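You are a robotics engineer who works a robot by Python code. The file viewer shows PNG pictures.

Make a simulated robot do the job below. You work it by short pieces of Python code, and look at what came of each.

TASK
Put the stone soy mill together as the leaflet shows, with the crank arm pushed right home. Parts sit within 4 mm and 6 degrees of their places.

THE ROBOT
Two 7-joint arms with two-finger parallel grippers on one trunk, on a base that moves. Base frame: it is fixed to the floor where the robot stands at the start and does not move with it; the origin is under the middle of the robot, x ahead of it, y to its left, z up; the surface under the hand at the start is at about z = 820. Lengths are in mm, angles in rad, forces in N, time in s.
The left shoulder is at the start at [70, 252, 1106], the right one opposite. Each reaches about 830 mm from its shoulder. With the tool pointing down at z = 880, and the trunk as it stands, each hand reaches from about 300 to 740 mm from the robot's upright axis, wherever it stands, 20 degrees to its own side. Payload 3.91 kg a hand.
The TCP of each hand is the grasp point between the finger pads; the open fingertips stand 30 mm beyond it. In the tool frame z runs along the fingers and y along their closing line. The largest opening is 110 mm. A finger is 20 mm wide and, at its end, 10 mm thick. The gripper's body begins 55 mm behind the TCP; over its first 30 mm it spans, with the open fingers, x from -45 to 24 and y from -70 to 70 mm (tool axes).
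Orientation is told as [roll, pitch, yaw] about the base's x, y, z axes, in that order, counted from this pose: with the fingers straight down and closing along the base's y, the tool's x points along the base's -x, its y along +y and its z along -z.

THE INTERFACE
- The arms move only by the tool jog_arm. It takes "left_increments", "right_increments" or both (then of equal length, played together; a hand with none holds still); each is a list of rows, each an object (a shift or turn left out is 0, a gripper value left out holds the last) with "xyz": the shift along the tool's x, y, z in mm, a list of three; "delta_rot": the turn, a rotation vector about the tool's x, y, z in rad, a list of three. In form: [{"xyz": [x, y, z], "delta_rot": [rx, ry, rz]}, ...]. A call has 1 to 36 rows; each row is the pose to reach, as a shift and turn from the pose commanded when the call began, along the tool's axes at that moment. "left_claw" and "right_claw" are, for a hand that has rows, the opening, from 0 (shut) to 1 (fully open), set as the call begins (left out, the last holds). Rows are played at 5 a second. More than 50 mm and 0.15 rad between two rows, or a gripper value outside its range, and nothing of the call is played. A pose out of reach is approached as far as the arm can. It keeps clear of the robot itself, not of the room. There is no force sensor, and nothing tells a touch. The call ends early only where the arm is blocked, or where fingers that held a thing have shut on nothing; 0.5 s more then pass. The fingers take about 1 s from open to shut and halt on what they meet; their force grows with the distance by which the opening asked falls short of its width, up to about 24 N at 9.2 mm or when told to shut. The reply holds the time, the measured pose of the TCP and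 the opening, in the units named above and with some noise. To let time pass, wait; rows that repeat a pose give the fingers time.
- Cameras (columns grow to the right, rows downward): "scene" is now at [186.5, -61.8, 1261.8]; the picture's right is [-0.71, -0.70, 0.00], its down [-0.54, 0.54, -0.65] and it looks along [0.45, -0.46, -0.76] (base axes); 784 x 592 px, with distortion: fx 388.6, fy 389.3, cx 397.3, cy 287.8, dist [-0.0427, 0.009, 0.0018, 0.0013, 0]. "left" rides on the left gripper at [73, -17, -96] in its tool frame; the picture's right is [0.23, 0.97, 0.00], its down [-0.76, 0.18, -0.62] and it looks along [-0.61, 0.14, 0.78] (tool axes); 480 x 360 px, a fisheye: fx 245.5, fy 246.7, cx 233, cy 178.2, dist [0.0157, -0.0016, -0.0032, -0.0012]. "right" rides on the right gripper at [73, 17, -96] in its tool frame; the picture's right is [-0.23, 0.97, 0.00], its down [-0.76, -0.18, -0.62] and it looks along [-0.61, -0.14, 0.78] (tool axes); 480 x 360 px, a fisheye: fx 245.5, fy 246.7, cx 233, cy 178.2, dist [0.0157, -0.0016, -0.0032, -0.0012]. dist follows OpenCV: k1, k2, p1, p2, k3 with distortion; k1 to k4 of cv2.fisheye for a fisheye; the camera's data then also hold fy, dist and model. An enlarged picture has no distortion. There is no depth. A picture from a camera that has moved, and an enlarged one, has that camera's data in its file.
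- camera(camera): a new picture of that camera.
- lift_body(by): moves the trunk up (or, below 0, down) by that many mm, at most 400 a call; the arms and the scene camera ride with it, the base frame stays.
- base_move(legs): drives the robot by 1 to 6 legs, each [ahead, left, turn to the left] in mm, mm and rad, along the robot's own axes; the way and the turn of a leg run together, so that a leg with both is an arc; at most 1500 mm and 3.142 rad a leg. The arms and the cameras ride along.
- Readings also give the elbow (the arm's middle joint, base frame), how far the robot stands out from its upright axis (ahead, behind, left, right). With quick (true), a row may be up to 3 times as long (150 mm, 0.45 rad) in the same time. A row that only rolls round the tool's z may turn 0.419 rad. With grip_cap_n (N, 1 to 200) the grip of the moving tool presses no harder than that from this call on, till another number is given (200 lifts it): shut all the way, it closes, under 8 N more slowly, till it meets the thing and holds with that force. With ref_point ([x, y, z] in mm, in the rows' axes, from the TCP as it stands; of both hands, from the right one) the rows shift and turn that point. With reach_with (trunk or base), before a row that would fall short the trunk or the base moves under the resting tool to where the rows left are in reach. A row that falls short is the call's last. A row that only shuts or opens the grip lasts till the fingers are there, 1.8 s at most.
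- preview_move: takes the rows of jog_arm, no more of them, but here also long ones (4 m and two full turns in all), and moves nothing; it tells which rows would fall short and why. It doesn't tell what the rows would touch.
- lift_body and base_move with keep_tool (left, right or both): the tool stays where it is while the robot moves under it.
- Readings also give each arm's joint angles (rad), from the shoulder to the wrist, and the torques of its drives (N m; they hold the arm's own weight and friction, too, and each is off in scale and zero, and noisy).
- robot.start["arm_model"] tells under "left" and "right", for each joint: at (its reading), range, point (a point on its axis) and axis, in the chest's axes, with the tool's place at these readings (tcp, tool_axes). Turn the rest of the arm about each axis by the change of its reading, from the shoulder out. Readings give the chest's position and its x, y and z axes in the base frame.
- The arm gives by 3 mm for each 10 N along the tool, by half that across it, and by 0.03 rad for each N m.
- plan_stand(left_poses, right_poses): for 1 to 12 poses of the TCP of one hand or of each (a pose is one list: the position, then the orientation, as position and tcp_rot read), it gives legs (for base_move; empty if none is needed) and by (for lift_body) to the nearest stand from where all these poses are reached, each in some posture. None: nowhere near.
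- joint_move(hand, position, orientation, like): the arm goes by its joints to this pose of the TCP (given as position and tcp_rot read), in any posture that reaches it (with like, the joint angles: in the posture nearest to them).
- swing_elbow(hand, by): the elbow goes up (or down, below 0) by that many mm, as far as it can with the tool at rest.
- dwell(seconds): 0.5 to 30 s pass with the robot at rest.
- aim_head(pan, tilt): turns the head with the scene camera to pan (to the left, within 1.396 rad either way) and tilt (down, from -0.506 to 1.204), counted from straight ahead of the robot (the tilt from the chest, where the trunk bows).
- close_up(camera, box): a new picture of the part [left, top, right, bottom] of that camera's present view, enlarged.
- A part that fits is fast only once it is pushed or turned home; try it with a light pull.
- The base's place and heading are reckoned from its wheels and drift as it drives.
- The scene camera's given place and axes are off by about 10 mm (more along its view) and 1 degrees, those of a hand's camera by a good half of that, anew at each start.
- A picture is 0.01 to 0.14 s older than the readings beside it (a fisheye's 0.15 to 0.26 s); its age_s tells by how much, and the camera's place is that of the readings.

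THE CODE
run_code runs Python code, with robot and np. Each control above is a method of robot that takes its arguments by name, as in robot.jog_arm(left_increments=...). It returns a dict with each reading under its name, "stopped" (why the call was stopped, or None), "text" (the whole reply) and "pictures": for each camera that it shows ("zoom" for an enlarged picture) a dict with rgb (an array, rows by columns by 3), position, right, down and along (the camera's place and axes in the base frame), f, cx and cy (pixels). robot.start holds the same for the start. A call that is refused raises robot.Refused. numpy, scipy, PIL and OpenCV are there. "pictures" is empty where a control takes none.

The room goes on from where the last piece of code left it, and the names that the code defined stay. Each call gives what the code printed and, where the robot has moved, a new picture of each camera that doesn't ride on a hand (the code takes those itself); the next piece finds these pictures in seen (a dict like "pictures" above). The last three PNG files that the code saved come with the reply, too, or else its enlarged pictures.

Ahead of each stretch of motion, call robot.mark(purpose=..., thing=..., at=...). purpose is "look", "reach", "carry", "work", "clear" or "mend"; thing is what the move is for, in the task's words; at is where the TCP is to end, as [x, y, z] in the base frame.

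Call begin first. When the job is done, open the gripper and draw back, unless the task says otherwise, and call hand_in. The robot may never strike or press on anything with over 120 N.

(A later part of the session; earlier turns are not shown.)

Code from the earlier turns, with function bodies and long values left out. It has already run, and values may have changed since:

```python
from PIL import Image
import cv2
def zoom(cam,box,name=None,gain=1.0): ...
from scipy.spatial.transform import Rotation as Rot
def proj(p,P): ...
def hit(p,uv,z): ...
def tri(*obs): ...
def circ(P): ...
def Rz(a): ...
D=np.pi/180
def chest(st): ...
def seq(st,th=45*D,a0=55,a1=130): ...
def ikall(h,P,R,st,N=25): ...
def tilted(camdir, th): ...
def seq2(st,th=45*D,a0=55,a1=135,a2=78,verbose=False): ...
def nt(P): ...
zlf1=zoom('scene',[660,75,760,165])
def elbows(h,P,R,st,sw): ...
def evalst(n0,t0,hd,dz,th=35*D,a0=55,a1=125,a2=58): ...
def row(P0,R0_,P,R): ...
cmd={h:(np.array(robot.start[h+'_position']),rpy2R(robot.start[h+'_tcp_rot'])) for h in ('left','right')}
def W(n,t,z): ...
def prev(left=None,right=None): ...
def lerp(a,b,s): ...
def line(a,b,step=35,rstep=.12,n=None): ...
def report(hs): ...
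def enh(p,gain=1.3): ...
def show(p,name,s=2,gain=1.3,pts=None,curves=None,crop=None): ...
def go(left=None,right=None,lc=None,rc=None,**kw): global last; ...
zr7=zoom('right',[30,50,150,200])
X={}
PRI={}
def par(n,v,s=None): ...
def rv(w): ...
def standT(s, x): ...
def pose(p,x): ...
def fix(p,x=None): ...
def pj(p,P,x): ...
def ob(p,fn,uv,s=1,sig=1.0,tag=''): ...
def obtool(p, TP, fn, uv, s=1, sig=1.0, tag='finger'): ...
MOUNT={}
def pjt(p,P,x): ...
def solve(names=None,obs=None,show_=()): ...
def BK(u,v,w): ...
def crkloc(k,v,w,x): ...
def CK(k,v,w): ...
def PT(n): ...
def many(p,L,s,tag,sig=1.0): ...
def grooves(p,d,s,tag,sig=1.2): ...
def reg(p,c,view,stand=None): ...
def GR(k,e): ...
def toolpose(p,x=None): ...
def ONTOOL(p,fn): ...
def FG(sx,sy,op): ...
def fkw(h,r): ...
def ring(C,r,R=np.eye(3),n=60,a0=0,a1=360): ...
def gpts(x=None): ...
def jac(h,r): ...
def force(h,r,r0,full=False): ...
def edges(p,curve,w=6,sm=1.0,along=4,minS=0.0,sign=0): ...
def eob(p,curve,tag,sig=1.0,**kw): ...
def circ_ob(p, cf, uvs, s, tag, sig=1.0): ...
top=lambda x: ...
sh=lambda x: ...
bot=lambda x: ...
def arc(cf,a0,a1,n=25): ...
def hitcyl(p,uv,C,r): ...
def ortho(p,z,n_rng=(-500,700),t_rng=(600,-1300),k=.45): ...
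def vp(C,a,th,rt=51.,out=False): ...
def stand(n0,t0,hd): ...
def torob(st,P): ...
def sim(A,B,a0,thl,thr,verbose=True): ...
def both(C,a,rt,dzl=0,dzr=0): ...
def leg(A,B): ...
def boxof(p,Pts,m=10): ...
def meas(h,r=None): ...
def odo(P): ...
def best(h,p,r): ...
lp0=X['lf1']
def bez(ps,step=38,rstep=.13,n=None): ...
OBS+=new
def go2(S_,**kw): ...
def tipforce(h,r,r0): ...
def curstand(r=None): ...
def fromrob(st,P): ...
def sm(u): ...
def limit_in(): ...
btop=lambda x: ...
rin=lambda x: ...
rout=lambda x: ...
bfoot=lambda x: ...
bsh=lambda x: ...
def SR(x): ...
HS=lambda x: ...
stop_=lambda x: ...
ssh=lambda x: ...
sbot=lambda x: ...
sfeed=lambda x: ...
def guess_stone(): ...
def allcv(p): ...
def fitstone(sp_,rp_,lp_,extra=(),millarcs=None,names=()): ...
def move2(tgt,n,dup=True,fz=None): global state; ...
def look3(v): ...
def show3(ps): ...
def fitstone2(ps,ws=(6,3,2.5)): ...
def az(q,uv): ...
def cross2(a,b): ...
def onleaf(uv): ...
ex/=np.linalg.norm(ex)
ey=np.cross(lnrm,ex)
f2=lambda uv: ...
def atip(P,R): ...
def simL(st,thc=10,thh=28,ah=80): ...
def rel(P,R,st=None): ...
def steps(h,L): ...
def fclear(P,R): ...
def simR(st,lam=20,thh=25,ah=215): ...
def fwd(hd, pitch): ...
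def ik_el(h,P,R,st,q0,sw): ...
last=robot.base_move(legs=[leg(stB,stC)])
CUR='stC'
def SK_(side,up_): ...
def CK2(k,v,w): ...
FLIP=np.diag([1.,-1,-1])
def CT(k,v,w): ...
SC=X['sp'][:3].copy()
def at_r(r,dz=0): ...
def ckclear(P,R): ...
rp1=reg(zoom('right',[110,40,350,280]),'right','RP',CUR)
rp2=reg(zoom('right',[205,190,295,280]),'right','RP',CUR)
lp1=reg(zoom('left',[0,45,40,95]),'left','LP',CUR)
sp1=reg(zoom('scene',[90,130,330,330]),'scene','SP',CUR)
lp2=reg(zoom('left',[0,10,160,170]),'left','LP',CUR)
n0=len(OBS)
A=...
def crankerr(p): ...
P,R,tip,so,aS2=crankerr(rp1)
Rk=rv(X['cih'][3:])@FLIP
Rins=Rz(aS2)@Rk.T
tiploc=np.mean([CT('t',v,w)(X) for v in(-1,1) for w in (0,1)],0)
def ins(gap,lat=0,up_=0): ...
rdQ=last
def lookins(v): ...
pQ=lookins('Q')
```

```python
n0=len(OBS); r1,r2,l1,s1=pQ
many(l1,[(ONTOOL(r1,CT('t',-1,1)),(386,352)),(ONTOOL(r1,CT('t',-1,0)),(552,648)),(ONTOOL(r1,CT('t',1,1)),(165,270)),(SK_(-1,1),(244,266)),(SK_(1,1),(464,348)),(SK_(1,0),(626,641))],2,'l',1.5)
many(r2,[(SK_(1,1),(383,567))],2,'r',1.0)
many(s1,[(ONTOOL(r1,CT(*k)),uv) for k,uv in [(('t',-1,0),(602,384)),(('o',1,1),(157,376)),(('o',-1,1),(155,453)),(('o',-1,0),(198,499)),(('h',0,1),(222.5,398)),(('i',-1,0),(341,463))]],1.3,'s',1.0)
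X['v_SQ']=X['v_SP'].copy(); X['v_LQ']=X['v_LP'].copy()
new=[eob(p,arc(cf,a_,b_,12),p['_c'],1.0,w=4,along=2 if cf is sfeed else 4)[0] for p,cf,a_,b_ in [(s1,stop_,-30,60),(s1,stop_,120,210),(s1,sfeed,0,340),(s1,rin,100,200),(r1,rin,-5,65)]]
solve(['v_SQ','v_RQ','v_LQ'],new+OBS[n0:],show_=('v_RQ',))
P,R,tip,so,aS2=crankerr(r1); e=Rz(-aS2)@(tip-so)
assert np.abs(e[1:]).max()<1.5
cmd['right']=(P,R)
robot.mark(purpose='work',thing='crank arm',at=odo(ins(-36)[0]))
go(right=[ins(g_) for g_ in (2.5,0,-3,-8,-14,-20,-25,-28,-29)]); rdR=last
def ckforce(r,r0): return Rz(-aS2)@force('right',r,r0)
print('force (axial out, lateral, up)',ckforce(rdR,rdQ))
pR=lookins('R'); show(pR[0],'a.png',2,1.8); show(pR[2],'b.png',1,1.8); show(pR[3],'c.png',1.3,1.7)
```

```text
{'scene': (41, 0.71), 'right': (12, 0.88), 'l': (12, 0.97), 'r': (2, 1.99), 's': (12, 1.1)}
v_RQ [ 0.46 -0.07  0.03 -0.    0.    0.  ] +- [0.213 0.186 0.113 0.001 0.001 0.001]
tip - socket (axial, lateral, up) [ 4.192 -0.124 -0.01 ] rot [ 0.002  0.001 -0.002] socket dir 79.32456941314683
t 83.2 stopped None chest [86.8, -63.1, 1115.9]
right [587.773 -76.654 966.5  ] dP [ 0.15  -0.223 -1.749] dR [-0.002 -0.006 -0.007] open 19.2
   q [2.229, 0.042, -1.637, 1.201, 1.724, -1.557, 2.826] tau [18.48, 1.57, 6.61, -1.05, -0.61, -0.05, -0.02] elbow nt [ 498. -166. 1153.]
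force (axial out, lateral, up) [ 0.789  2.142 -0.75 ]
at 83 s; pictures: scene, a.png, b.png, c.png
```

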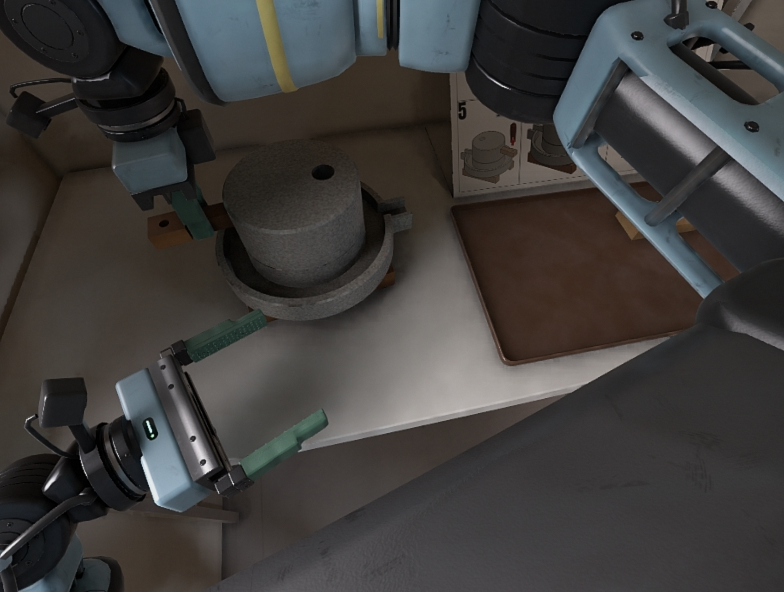

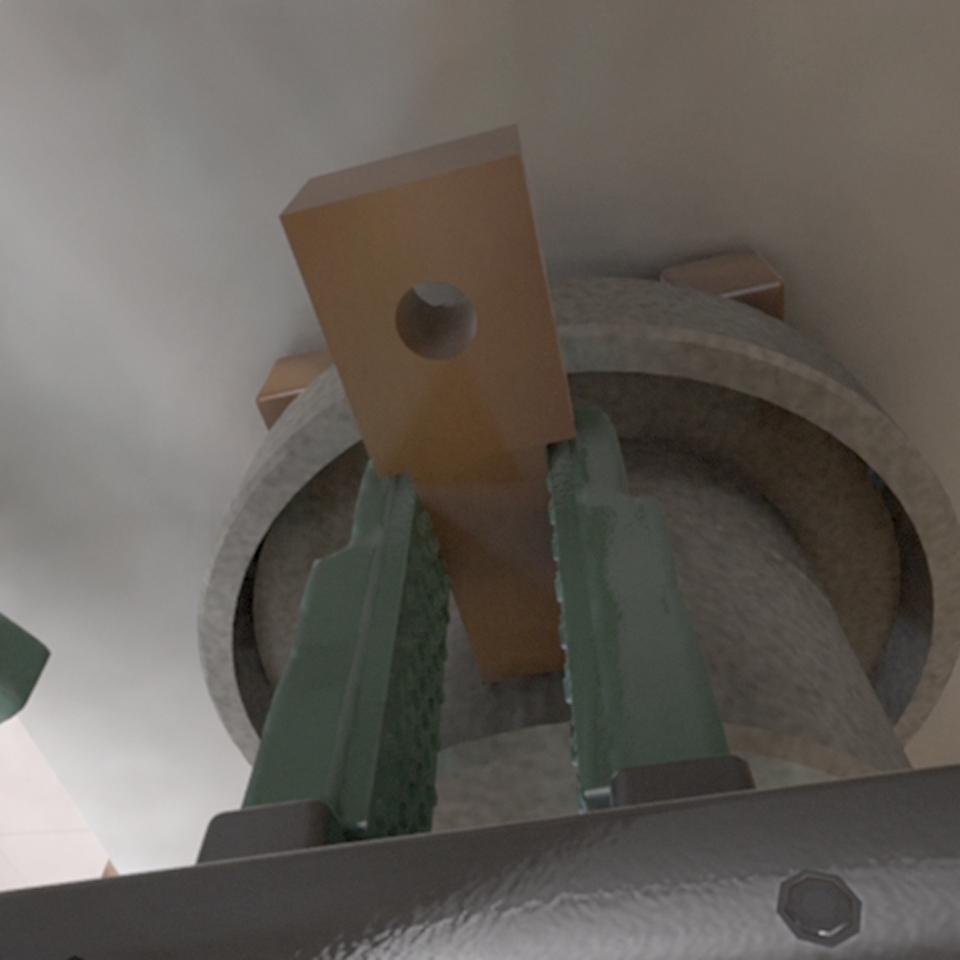

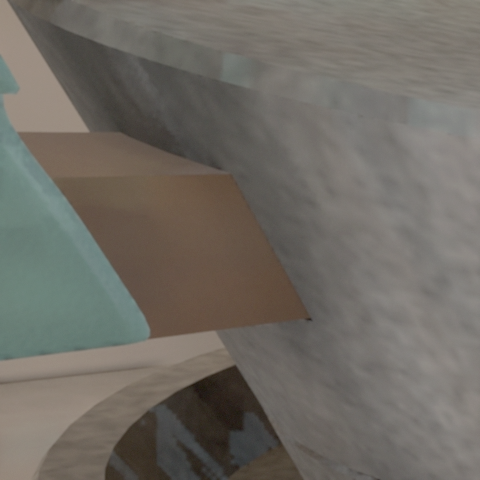

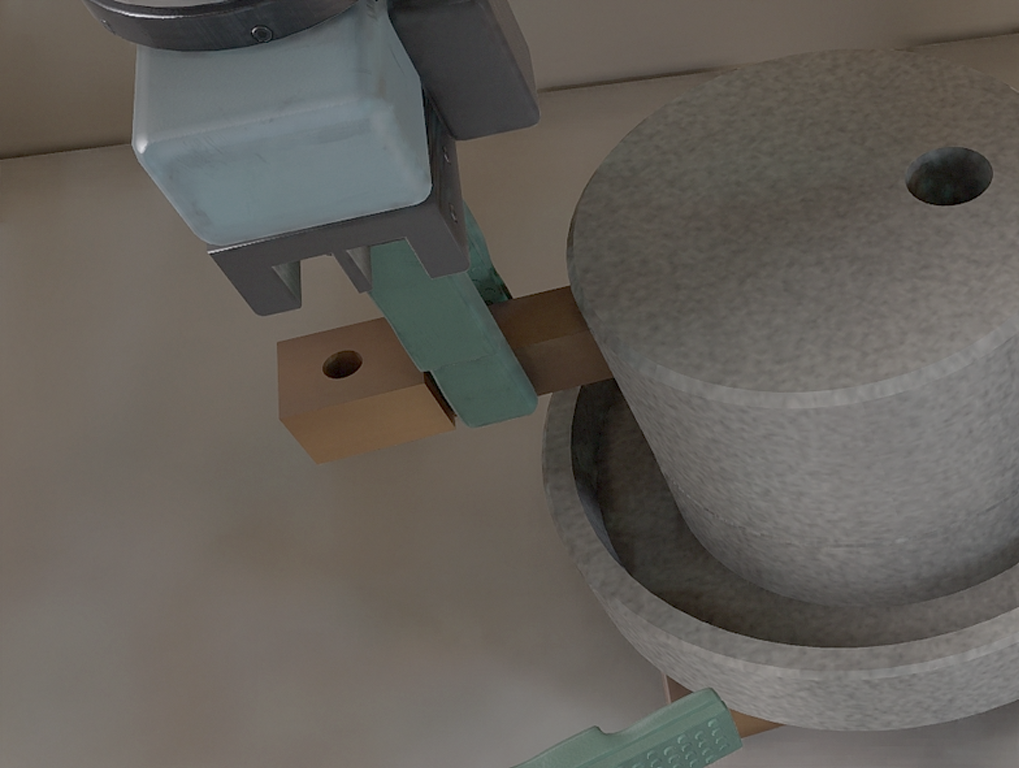

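```python
go(right=[ins(g_) for g_ in (-31.5,-34.5,-37.5,-40,-42,-43.5,-44,-44.1)]); rdS=last
print('force (axial out, lateral, up)',ckforce(rdS,rdQ))
def shift(a,b,box):
    f=lambda p:cv2.GaussianBlur(cv2.cvtColor(enh(p,1.7),cv2.COLOR_RGB2GRAY),(0,0),1).astype('float32')
    A_,B_=f(a),f(b); x0,y0,x1,y1=box; m=cv2.matchTemplate(B_,A_[y0:y1,x0:x1],cv2.TM_CCOEFF_NORMED); _,v,_,(x,y)=cv2.minMaxLoc(m)
    sub=lambda l,c,r:(l-r)/(2*(l-2*c+r))
    return np.array([x-x0+sub(*m[y,x-1:x+2]),y-y0+sub(*m[y-1:y+2,x])]),round(v,2)
def status(p):
    hs=shift(pR[3],p[3],(235,262,290,298)); fs=shift(pR[3],p[3],(685,100,775,170)); rs=shift(pR[3],p[3],(410,330,480,440)); sl=shift(pR[0],p[0],(185,130,250,190))
    q=fix(pR[3]); zt_=so[2]+9.9; Hh=hit(q,np.array([342,364])/1.3+hs[0],zt_); Fh=hit(q,np.array([949,176.5])/1.3+fs[0],SC[2]+65.5)
    print('hole px',hs,'feed px',fs,'rim px',rs,'slip px',sl); d=Hh-Fh; print('hole radius',np.linalg.norm(d[:2])-36.3,'dir',np.arctan2(d[1],d[0])/D)
status(pR); pS=lookins('S'); status(pS); show(pS[0],'a.png',2,1.8); show(pS[3],'c.png',1.3,1.7)
```

```text
t 85.2 stopped None chest [87.5, -61.5, 1117.4]
right [583.906 -82.712 967.1  ] dP [-0.919  8.558 -1.149] dR [ 0.013 -0.012  0.006] open 19.2
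   q [2.234, 0.087, -1.648, 1.26, 1.733, -1.529, 2.831] tau [18.12, 7.94, 3.58, -1.75, -0.88, -3.34, 0.21] elbow nt [ 502. -181. 1157.]
force (axial out, lateral, up) [17.879 -1.456 -1.766]
hole px (array([-0.002,  0.003], dtype=float32), 1.0) feed px (array([0.002, 0.003], dtype=float32), 1.0) rim px (array([-0.005,  0.   ], dtype=float32), 1.0) slip px (array([-0.002, -0.002], dtype=float32), 1.0)
hole radius 140.97068707230977 dir 78.69811080975619
hole px (array([27.821, -2.005], dtype=float32), 1.0) feed px (array([7.761, 0.815], dtype=float32), 0.99) rim px (array([4.271, 0.081], dtype=float32), 0.99) slip px (array([-0.027, -1.463], dtype=float32), 0.99)
hole radius 134.0869375252546 dir 79.00994928155515
at 85 s; pictures: scene, a.png, c.png
```

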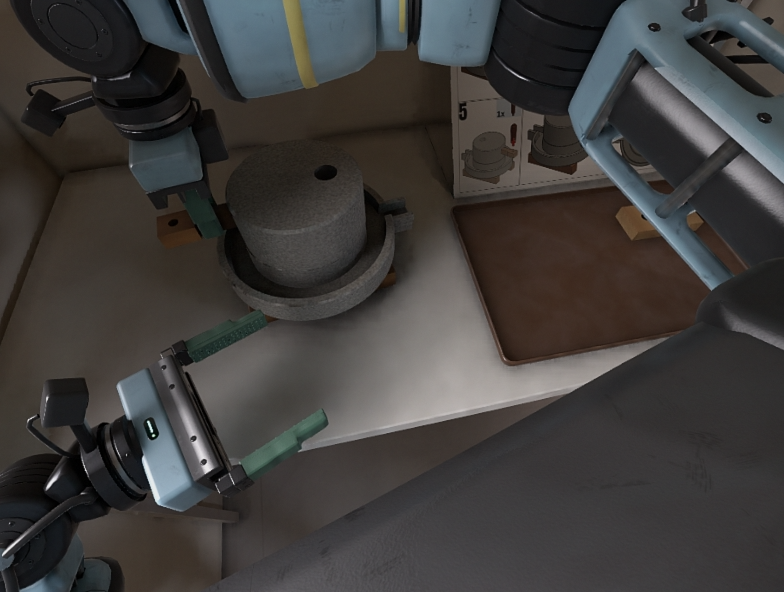

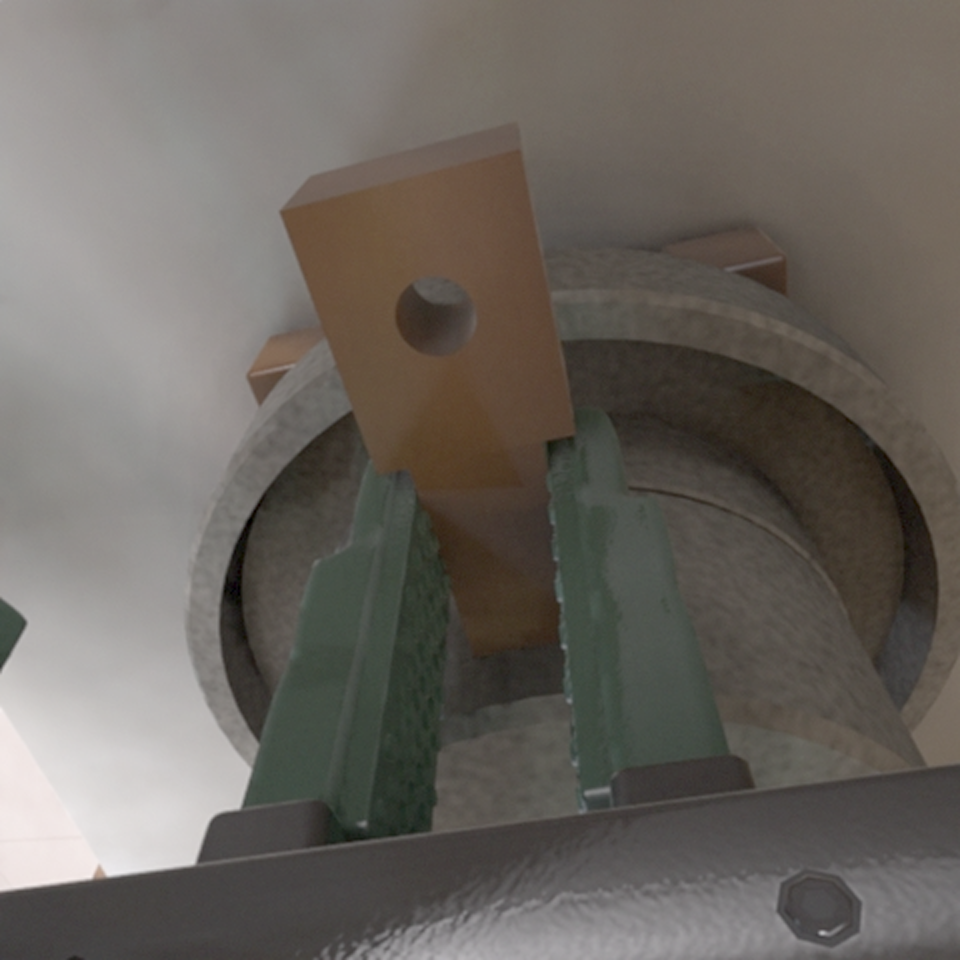

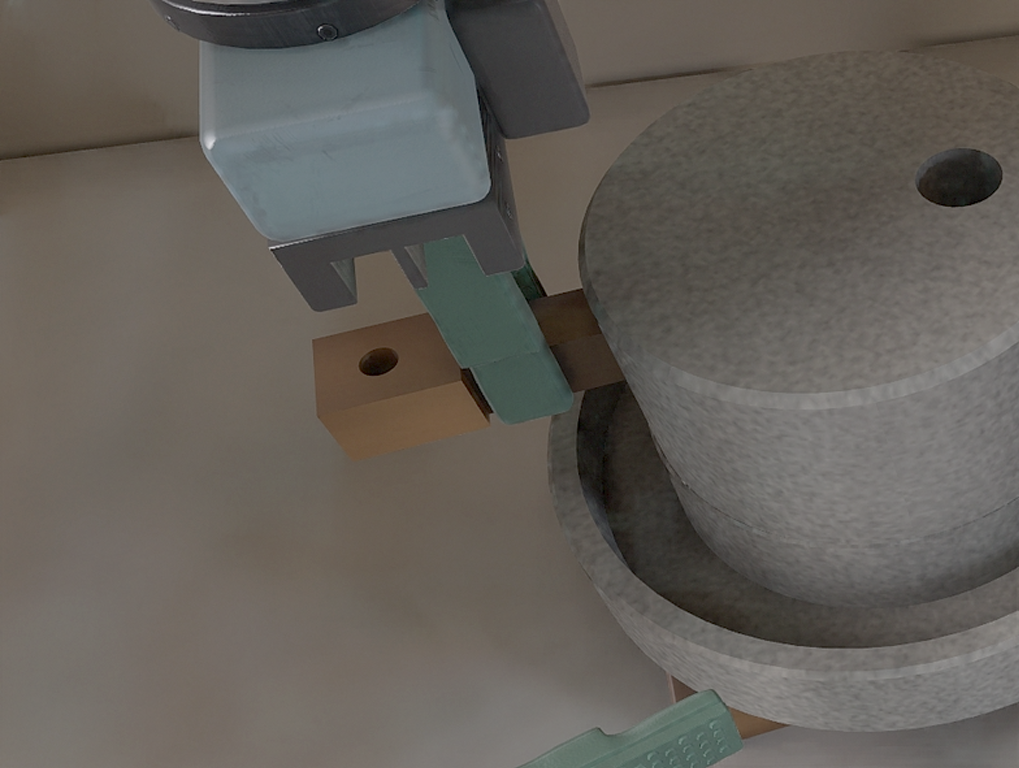

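```python
go(right=[ins(g_) for g_ in (-46,-48,-49,-49.1)]); rdT=last
print('force (axial out, lateral, up)',ckforce(rdT,rdQ))
pT=lookins('T'); status(pT); print('background',shift(pR[3],pS[3],(700,5,770,45)),shift(pR[3],pT[3],(700,5,770,45)))
show(pT[0],'a.png',2,1.8); show(pT[3],'c.png',1.3,1.7)
```

```text
t 86.2 stopped None chest [87.6, -61.1, 1117.4]
right [583.257 -87.205 969.3  ] dP [-0.643  8.978  1.051] dR [ 0.016 -0.012  0.007] open 19.2
   q [2.234, 0.103, -1.644, 1.281, 1.731, -1.525, 2.833] tau [18.61, 8.98, 2.89, -1.71, -0.97, -4.22, 0.2] elbow nt [ 505. -184. 1157.]
force (axial out, lateral, up) [22.34  -2.446 -2.621]
Traceback (most recent call last):
  File "code87", line 4, in <module>
    pT=lookins('T'); status(pT); print('background',shift(pR[3],pS[3],(700,5,770,45)),shift(pR[3],pT[3],(700,5,770,45)))
                     ~~~~~~^^^^
  File "code86", line 10, in status
    hs=shift(pR[3],p[3],(235,262,290,298)); fs=shift(pR[3],p[3],(685,100,775,170)); rs=shift(pR[3],p[3],(410,330,480,440)); sl=shift(pR[0],p[0],(185,130,250,190))
                                               ~~~~~^^^^^^^^^^^^^^^^^^^^^^^^^^^^^^
  File "code86", line 8, in shift
    return np.array([x-x0+sub(*m[y,x-1:x+2]),y-y0+sub(*m[y-1:y+2,x])]),round(v,2)
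                          ~~~^^^^^^^^^^^^^^^
TypeError: shift.<locals>.<lambda>() missing 1 required positional argument: 'r'
at 86 s; pictures: scene, 244_zoom.png, 245_zoom.png, 246_zoom.png
```

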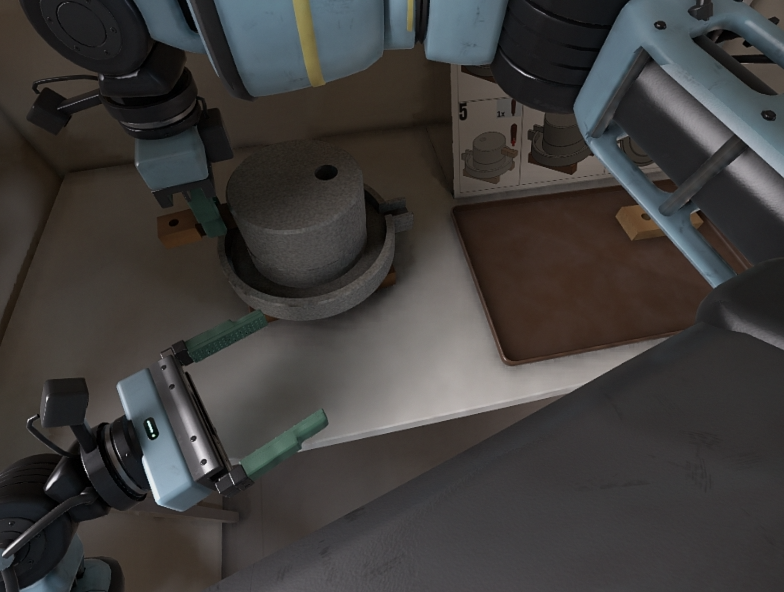

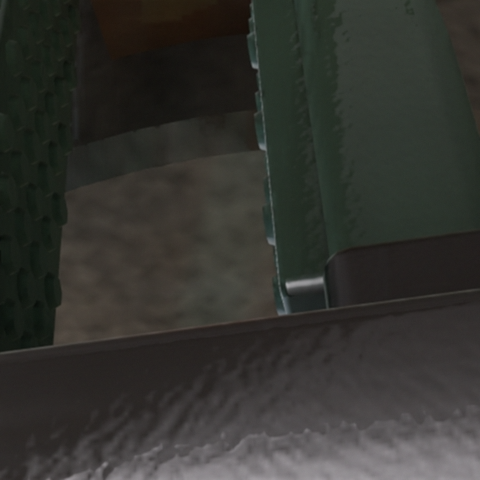

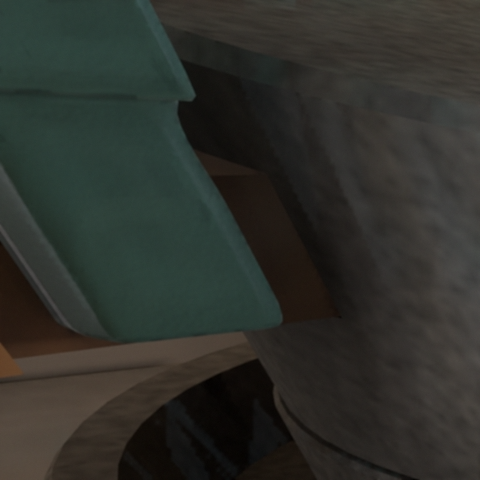

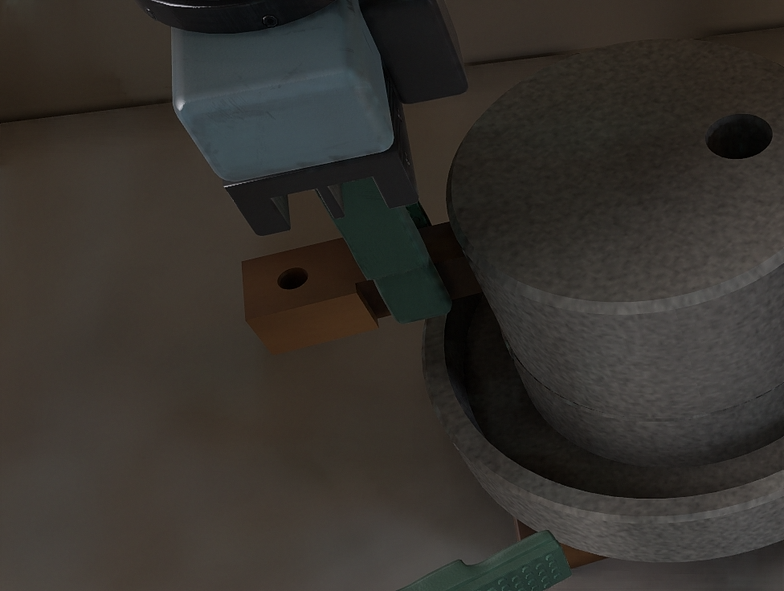

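```python
def shift(a,b,box):
    f=lambda p:np.pad(cv2.GaussianBlur(cv2.cvtColor(enh(p,1.7),cv2.COLOR_RGB2GRAY),(0,0),1).astype('float32'),20,mode='edge')
    A_,B_=f(a),f(b); x0,y0,x1,y1=np.array(box)+20; m=cv2.matchTemplate(B_,A_[y0:y1,x0:x1],cv2.TM_CCOEFF_NORMED); _,v,_,(x,y)=cv2.minMaxLoc(m[1:-1,1:-1]); x+=1;y+=1
    sub=lambda l,c,r:(l-r)/(2*(l-2*c+r))
    return np.array([x-x0+sub(*m[y,x-1:x+2]),y-y0+sub(*m[y-1:y+2,x])]).round(1),round(v,2)
status(pT); print('background',shift(pR[3],pT[3],(690,15,750,45)))
go(right=[ins(g_) for g_ in (-46,-42,-38.5,-36,-35,-34.9)]); rdU=last
print('force (axial out, lateral, up)',ckforce(rdU,rdQ))
pU=lookins('U'); status(pU)
show(pU[0],'a.png',2,1.8); show(pU[3],'c.png',1.3,1.7)
```

```text
hole px (array([29.4, -1.8]), 0.99) feed px (array([8.9, 0.6]), 0.99) rim px (array([5. , 0.1]), 1.0) slip px (array([ -4.5, -13.8]), 0.97)
hole radius 133.99260793275357 dir 79.10130843914196
background (array([5.4, 0.8]), 0.98)
t 87.9 stopped None chest [86.0, -64.0, 1117.1]
right [585.501 -83.229 967.6  ] dP [-1.029 -1.    -0.649] dR [ 0.002 -0.001 -0.001] open 19.0
   q [2.231, 0.066, -1.644, 1.229, 1.731, -1.548, 2.827] tau [19.18, -0.05, 8.2, -1.32, -0.37, 0.43, -0.02] elbow nt [ 503. -176. 1156.]
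force (axial out, lateral, up) [-2.079  1.818 -3.216]
hole px (array([12.8,  2.8]), 1.0) feed px (array([3.5, 1.7]), 0.99) rim px (array([0.9, 1.8]), 1.0) slip px (array([ -4.5, -15.1]), 0.97)
hole radius 137.66897600511226 dir 79.22883625361887
at 88 s; pictures: scene, a.png, c.png
```

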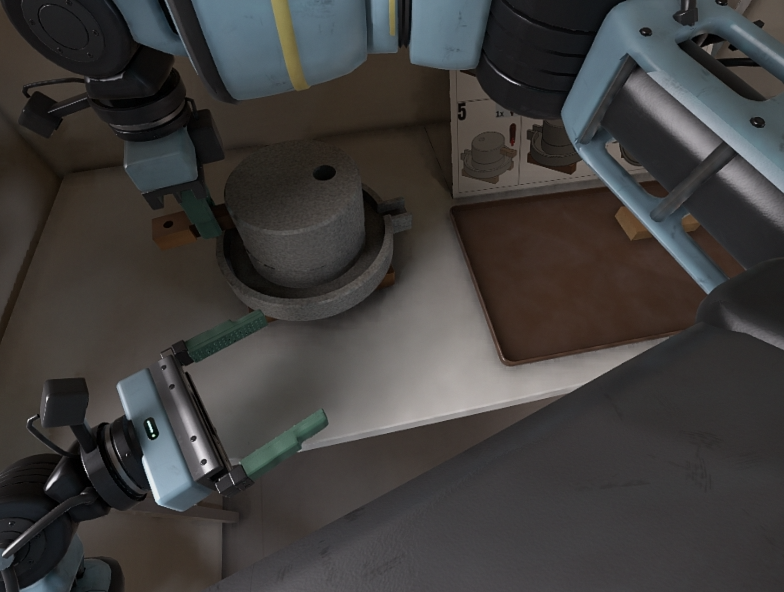

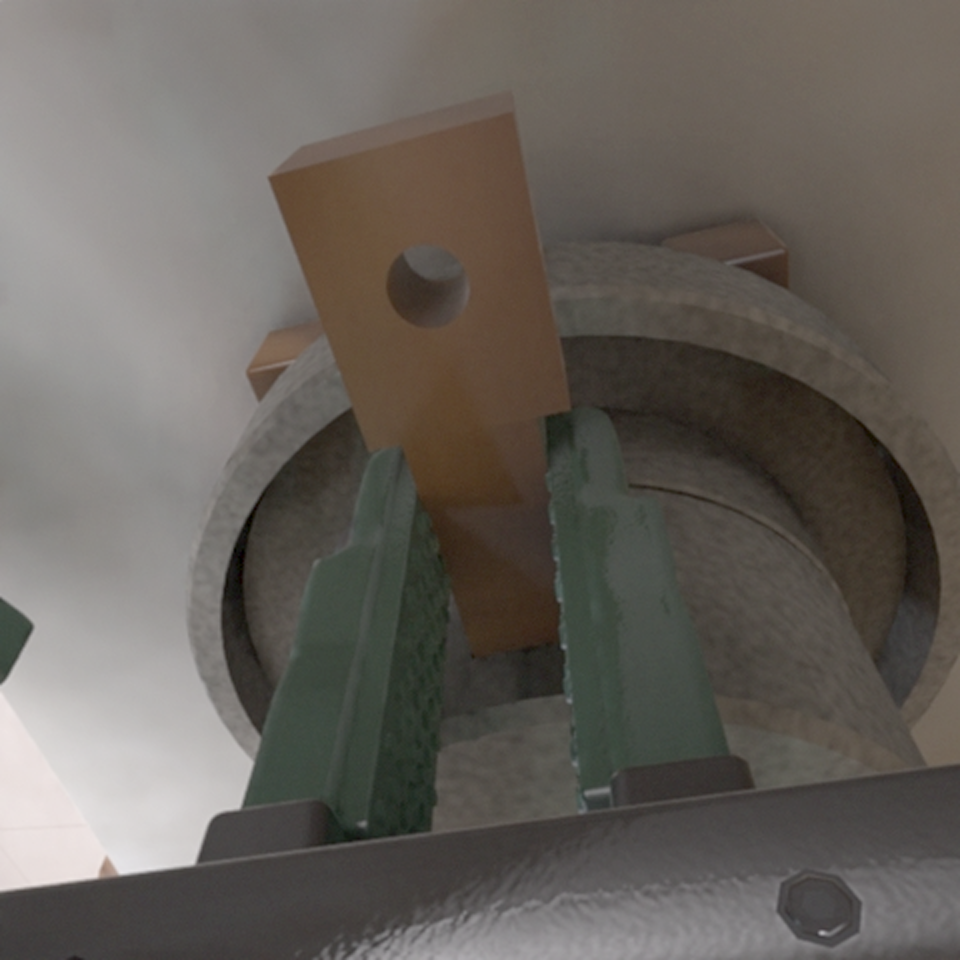

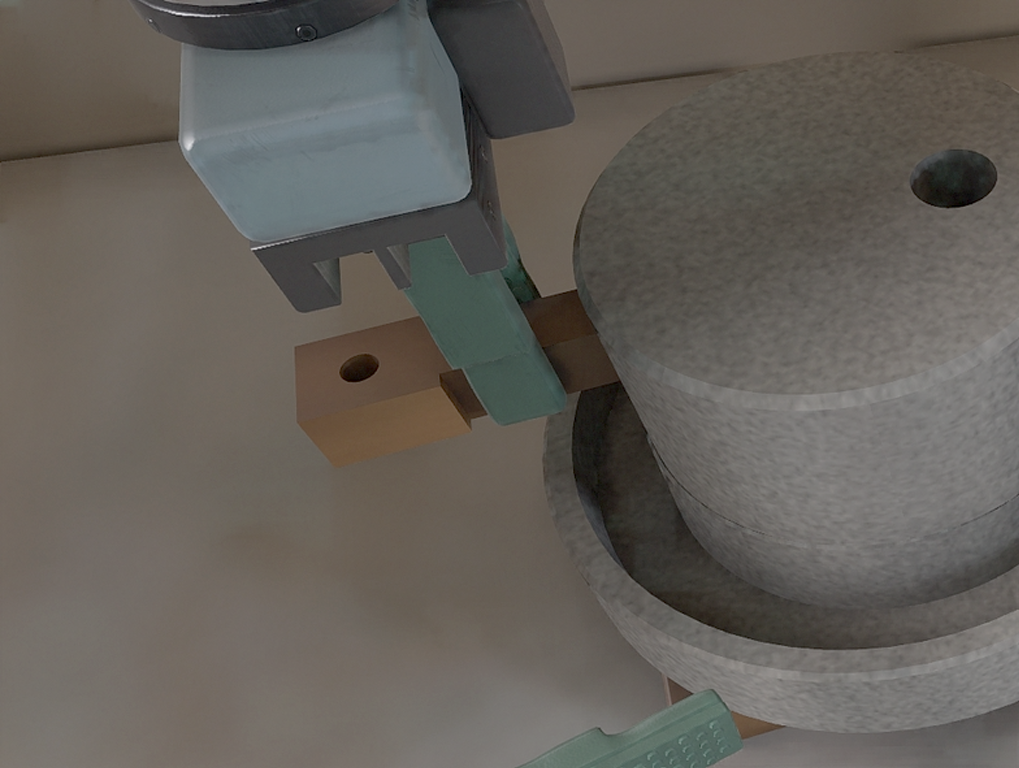

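```python
def rect(p,k=10):
    q=fix(p); C=lp0+ex*(c_lf[0]-lp0@ex)+ey*(c_lf[1]-lp0@ey)
    us=np.arange(-70,78,1/k); vs=np.arange(-56,56,1/k)
    Pw=C+us[None,:,None]*ex+vs[:,None,None]*ey; uv=proj(q,Pw.reshape(-1,3)).reshape(len(vs),len(us),2).astype('float32')
    return cv2.remap(enh(p,1.5),uv[...,0],uv[...,1],cv2.INTER_CUBIC)
q=fix(zr7); c_lf,_,_=circ([f2(u) for u in [(263,660),(520,459),(838,725),(585,914),(720,520),(340,820)]])
Image.fromarray(rect(zlf1)).save('a.png'); Image.fromarray(rect(zr7)).save('b.png')
for nm,p,hole,mouth in (('R',pR[0],(436,321),(484,684)),('S',pS[0],(436,317),(474,657)),('U',pU[0],(428,286),(474,657))):
    o,Rm_=MOUNT['right']; c=X['cam_right']; o=o+Rm_@c[:3]; Rm_=Rm_@rv(c[3:]); zt_=X['cih'][2]-X['crkd'][4]; out=[]
    for uv in (hole,mouth):
        d=Rm_@np.r_[((np.array(uv)+.5)/2-.5-[p['cx'],p['cy']])/p['f'],1]; out.append(o+d*(zt_-o[2])/d[2])
    print(nm,out[0],out[1],'hole radius',74.4+out[0][0]-out[1][0])
```

```text
R [35.19  -0.076 13.435] [-32.724 -10.239  13.435] hole radius 142.31412651900547
S [35.708  0.072 13.435] [-25.604 -10.331  13.435] hole radius 135.7110594714178
U [39.844  0.186 13.435] [-25.604 -10.331  13.435] hole radius 139.84791229257274
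at 88 s; pictures: a.png, b.png
```

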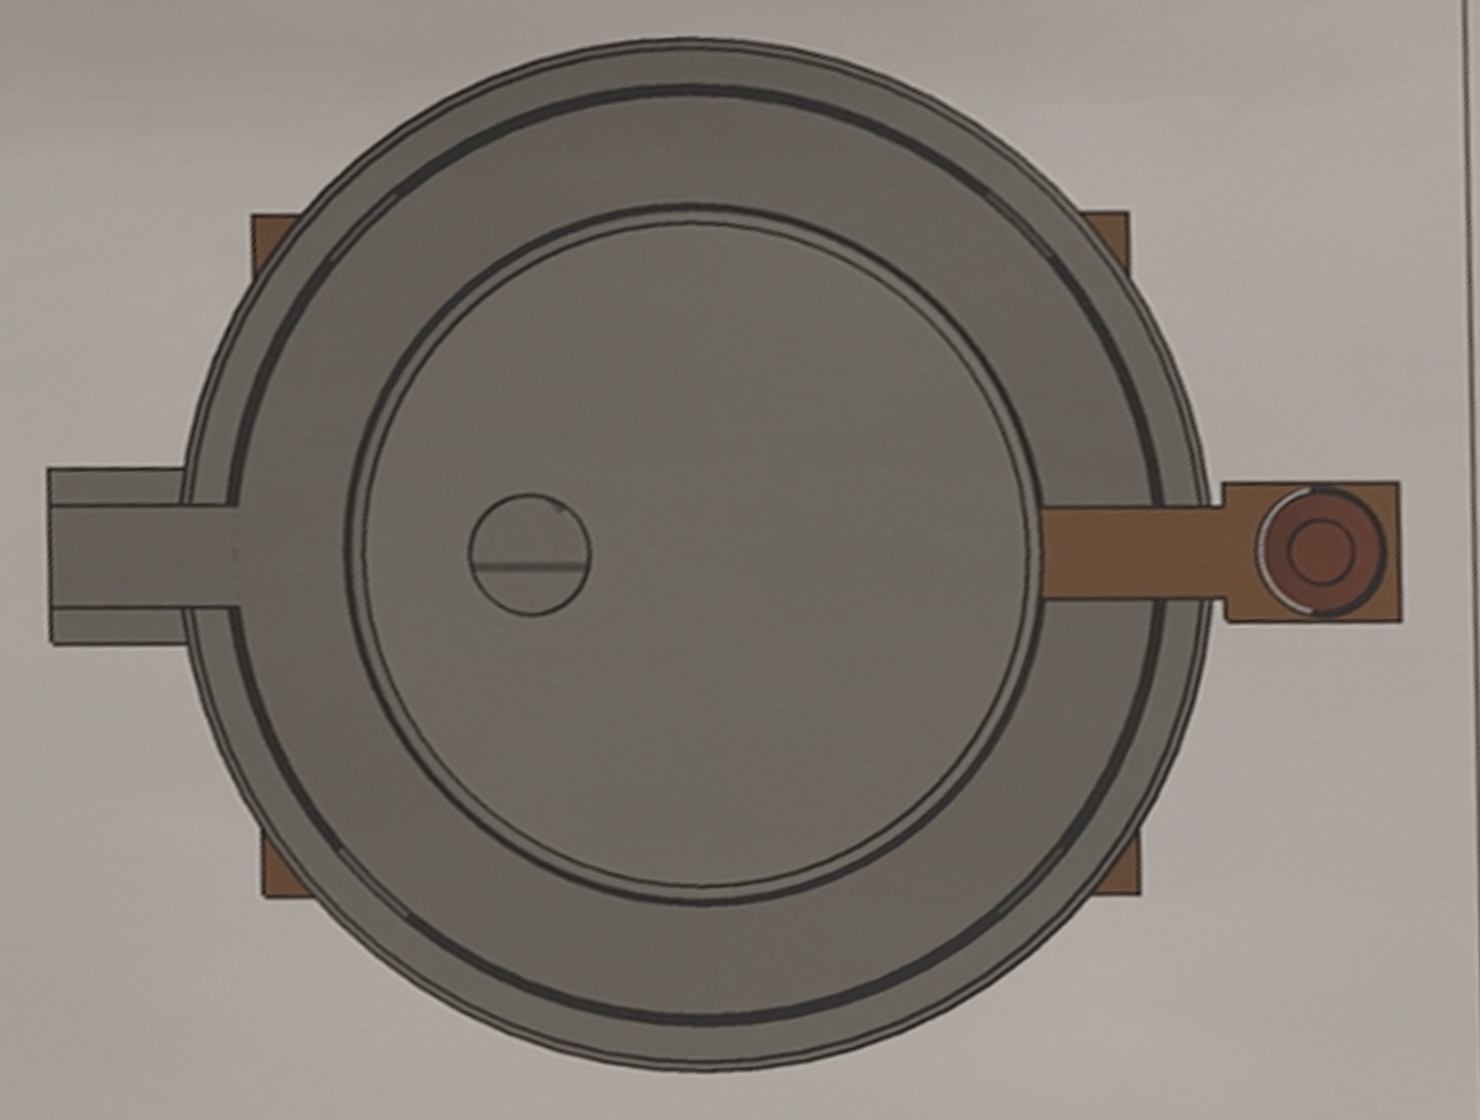

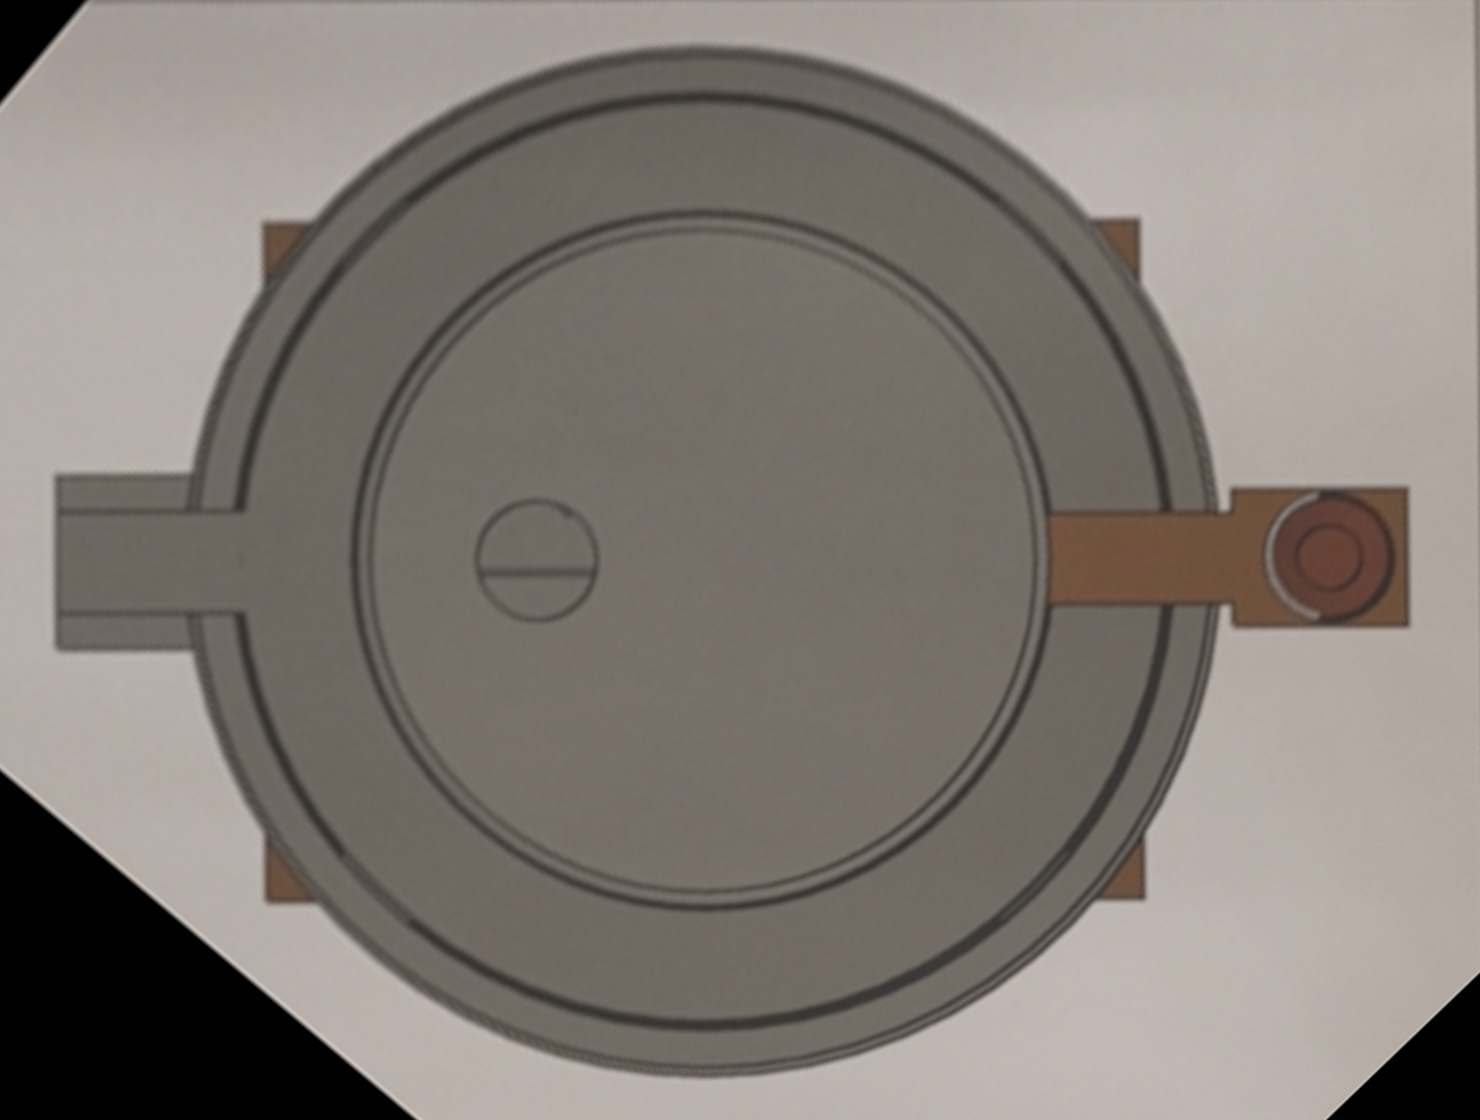

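```python
X['cih'][0]=39.8; tiploc=np.mean([CT('t',v,w)(X) for v in(-1,1) for w in (0,1)],0)
print(Rz(-aS2)@(cmd['right'][0]+Rins@tiploc-so))
robot.mark(purpose='mend',thing='crank arm',at=odo(ins(4)[0]))
go(right=[ins(g_) for g_ in (-27,-19,-9,-1,3,4,4.1)]); rdV=last
print('force',ckforce(rdV,rdQ))
pV=lookins('V'); show(pV[1],'a.png',2,1.8); show(pV[2],'b.png',2,1.8); show(pV[3],'c.png',1.3,1.7)
```

```text
[-30.196  -0.011   0.051]
t 89.4 stopped None chest [86.0, -63.9, 1117.2]
right [590.783 -48.485 968.9  ] dP [-2.089  0.039  0.703] dR [-0.003 -0.004 -0.001] open 19.0
   q [2.222, -0.049, -1.632, 1.087, 1.724, -1.564, 2.801] tau [18.63, 0.09, 6.48, -0.61, -0.18, 0.11, 0.15] elbow nt [ 492. -136. 1151.]
force [-0.613  0.422 -0.276]
at 89 s; pictures: scene, a.png, b.png, c.png
```

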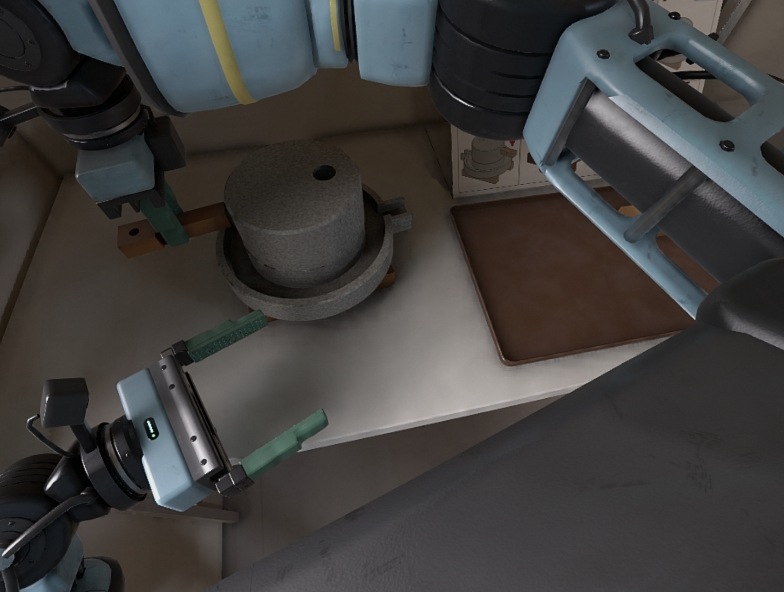

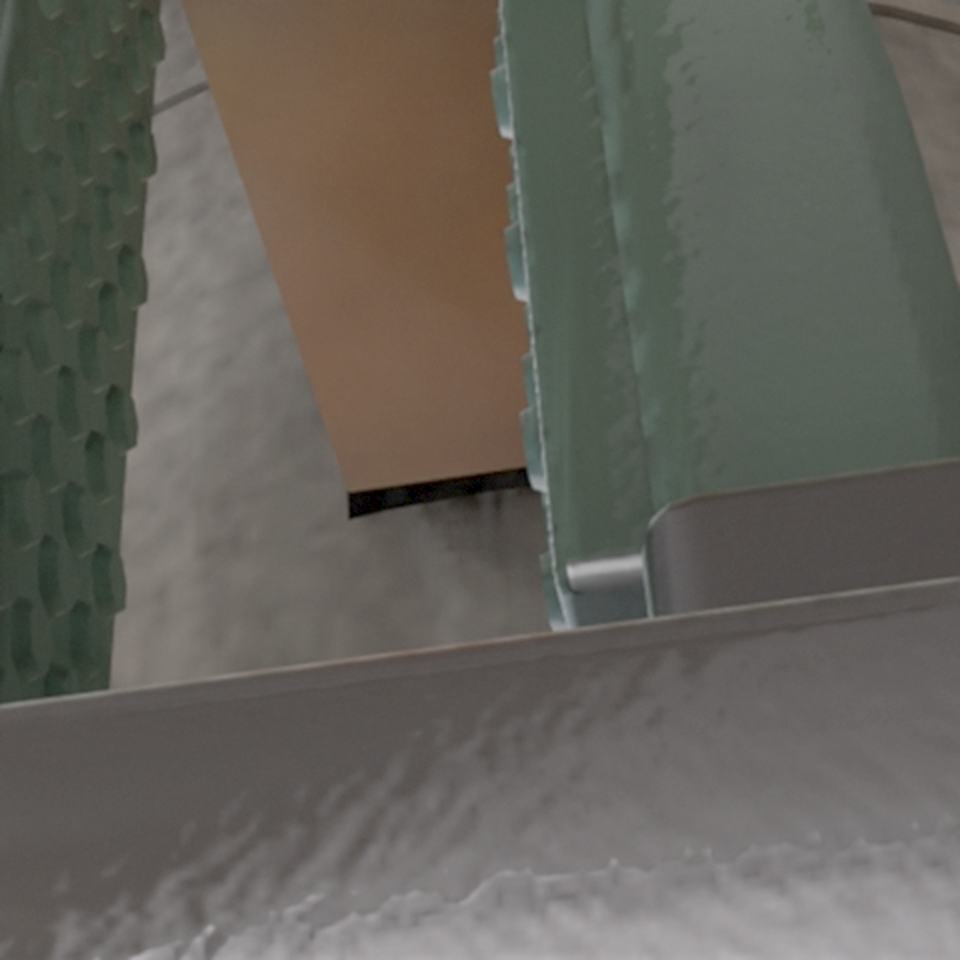

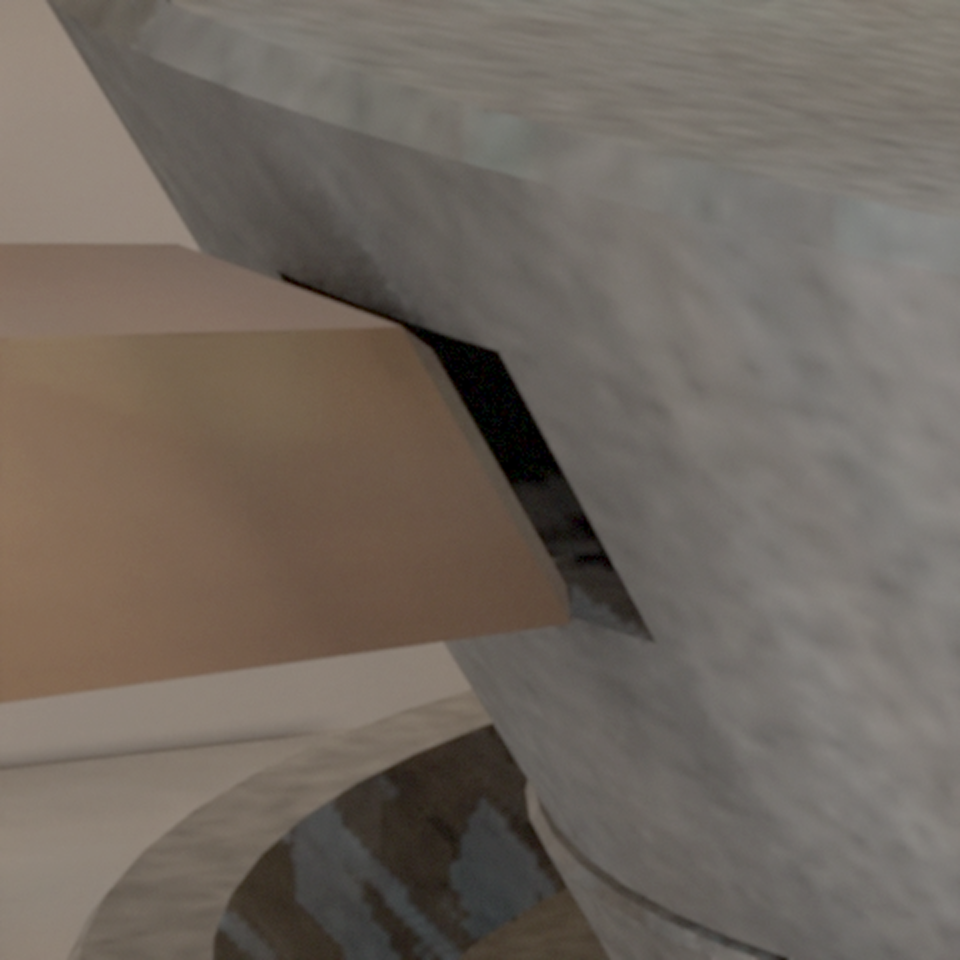

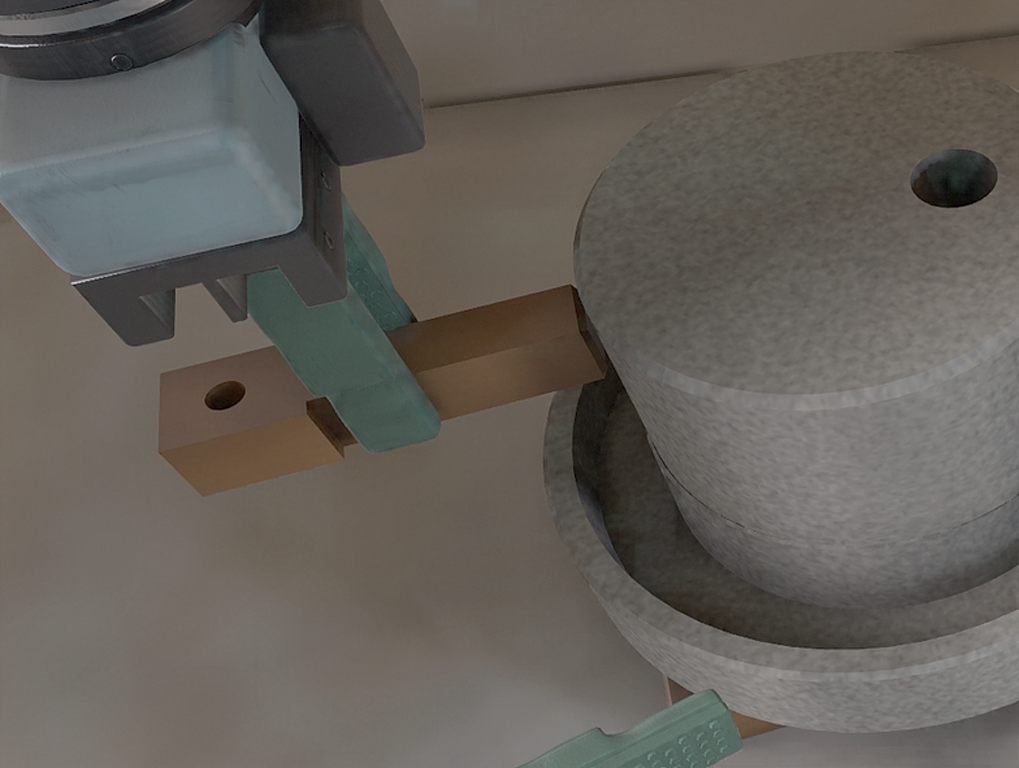

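```python
def tipoff(ps,tr,tl,sr,sl):
    a,e1=tri((fix(ps[1]),np.array(tr)/2),(fix(ps[2]),np.array(tl)/2)); b,e2=tri((fix(ps[1]),np.array(sr)/2),(fix(ps[2]),np.array(sl)/2)); return Rz(-aS2)@(a-b)
eQ=tipoff(pQ,(365,524),(386,352),(383,567),(464,348)); eV=tipoff(pV,(348,494),(402,327),(350,520),(498,352)); print(eQ,eV)
dl,du=-(eV-eQ)[1:]; print(dl,du); assert max(abs(dl),abs(du))<2.5
robot.mark(purpose='work',thing='crank arm',at=odo(ins(-36)[0]))
go(right=[ins(3.5,dl*.8,du*.8)]+[ins(g_,dl,du) for g_ in (1.5,-2,-8,-16,-24,-31,-36,-40,-43,-44.5,-45,-45)]); rdW=last
print('force',ckforce(rdW,rdQ))
pW=lookins('W'); status(pW); show(pW[0],'a.png',2,1.8); show(pW[3],'c.png',1.3,1.7)
```

```text
[ 4.703  0.215 -0.068] [ 4.419 -0.828  1.419]
1.0432179102967771 -1.4871654611624763
t 92.1 stopped None chest [88.4, -61.6, 1117.8]
right [582.251 -87.694 967.9  ] dP [-0.5    8.887  1.19 ] dR [ 0.021 -0.011  0.009] open 19.0
   q [2.224, 0.108, -1.635, 1.285, 1.723, -1.527, 2.831] tau [16.5, 8.59, 2.24, -1.53, -0.76, -4.11, 0.2] elbow nt [ 507. -187. 1153.]
force [21.44  -3.122  0.752]
hole px (array([32.2,  2.8]), 0.99) feed px (array([9.4, 2.2]), 0.99) rim px (array([6.3, 0.7]), 1.0) slip px (array([ -5.6, -16.7]), 0.95)
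hole radius 133.10935086447012 dir 79.69491634837635
at 92 s; pictures: scene, a.png, c.png
```

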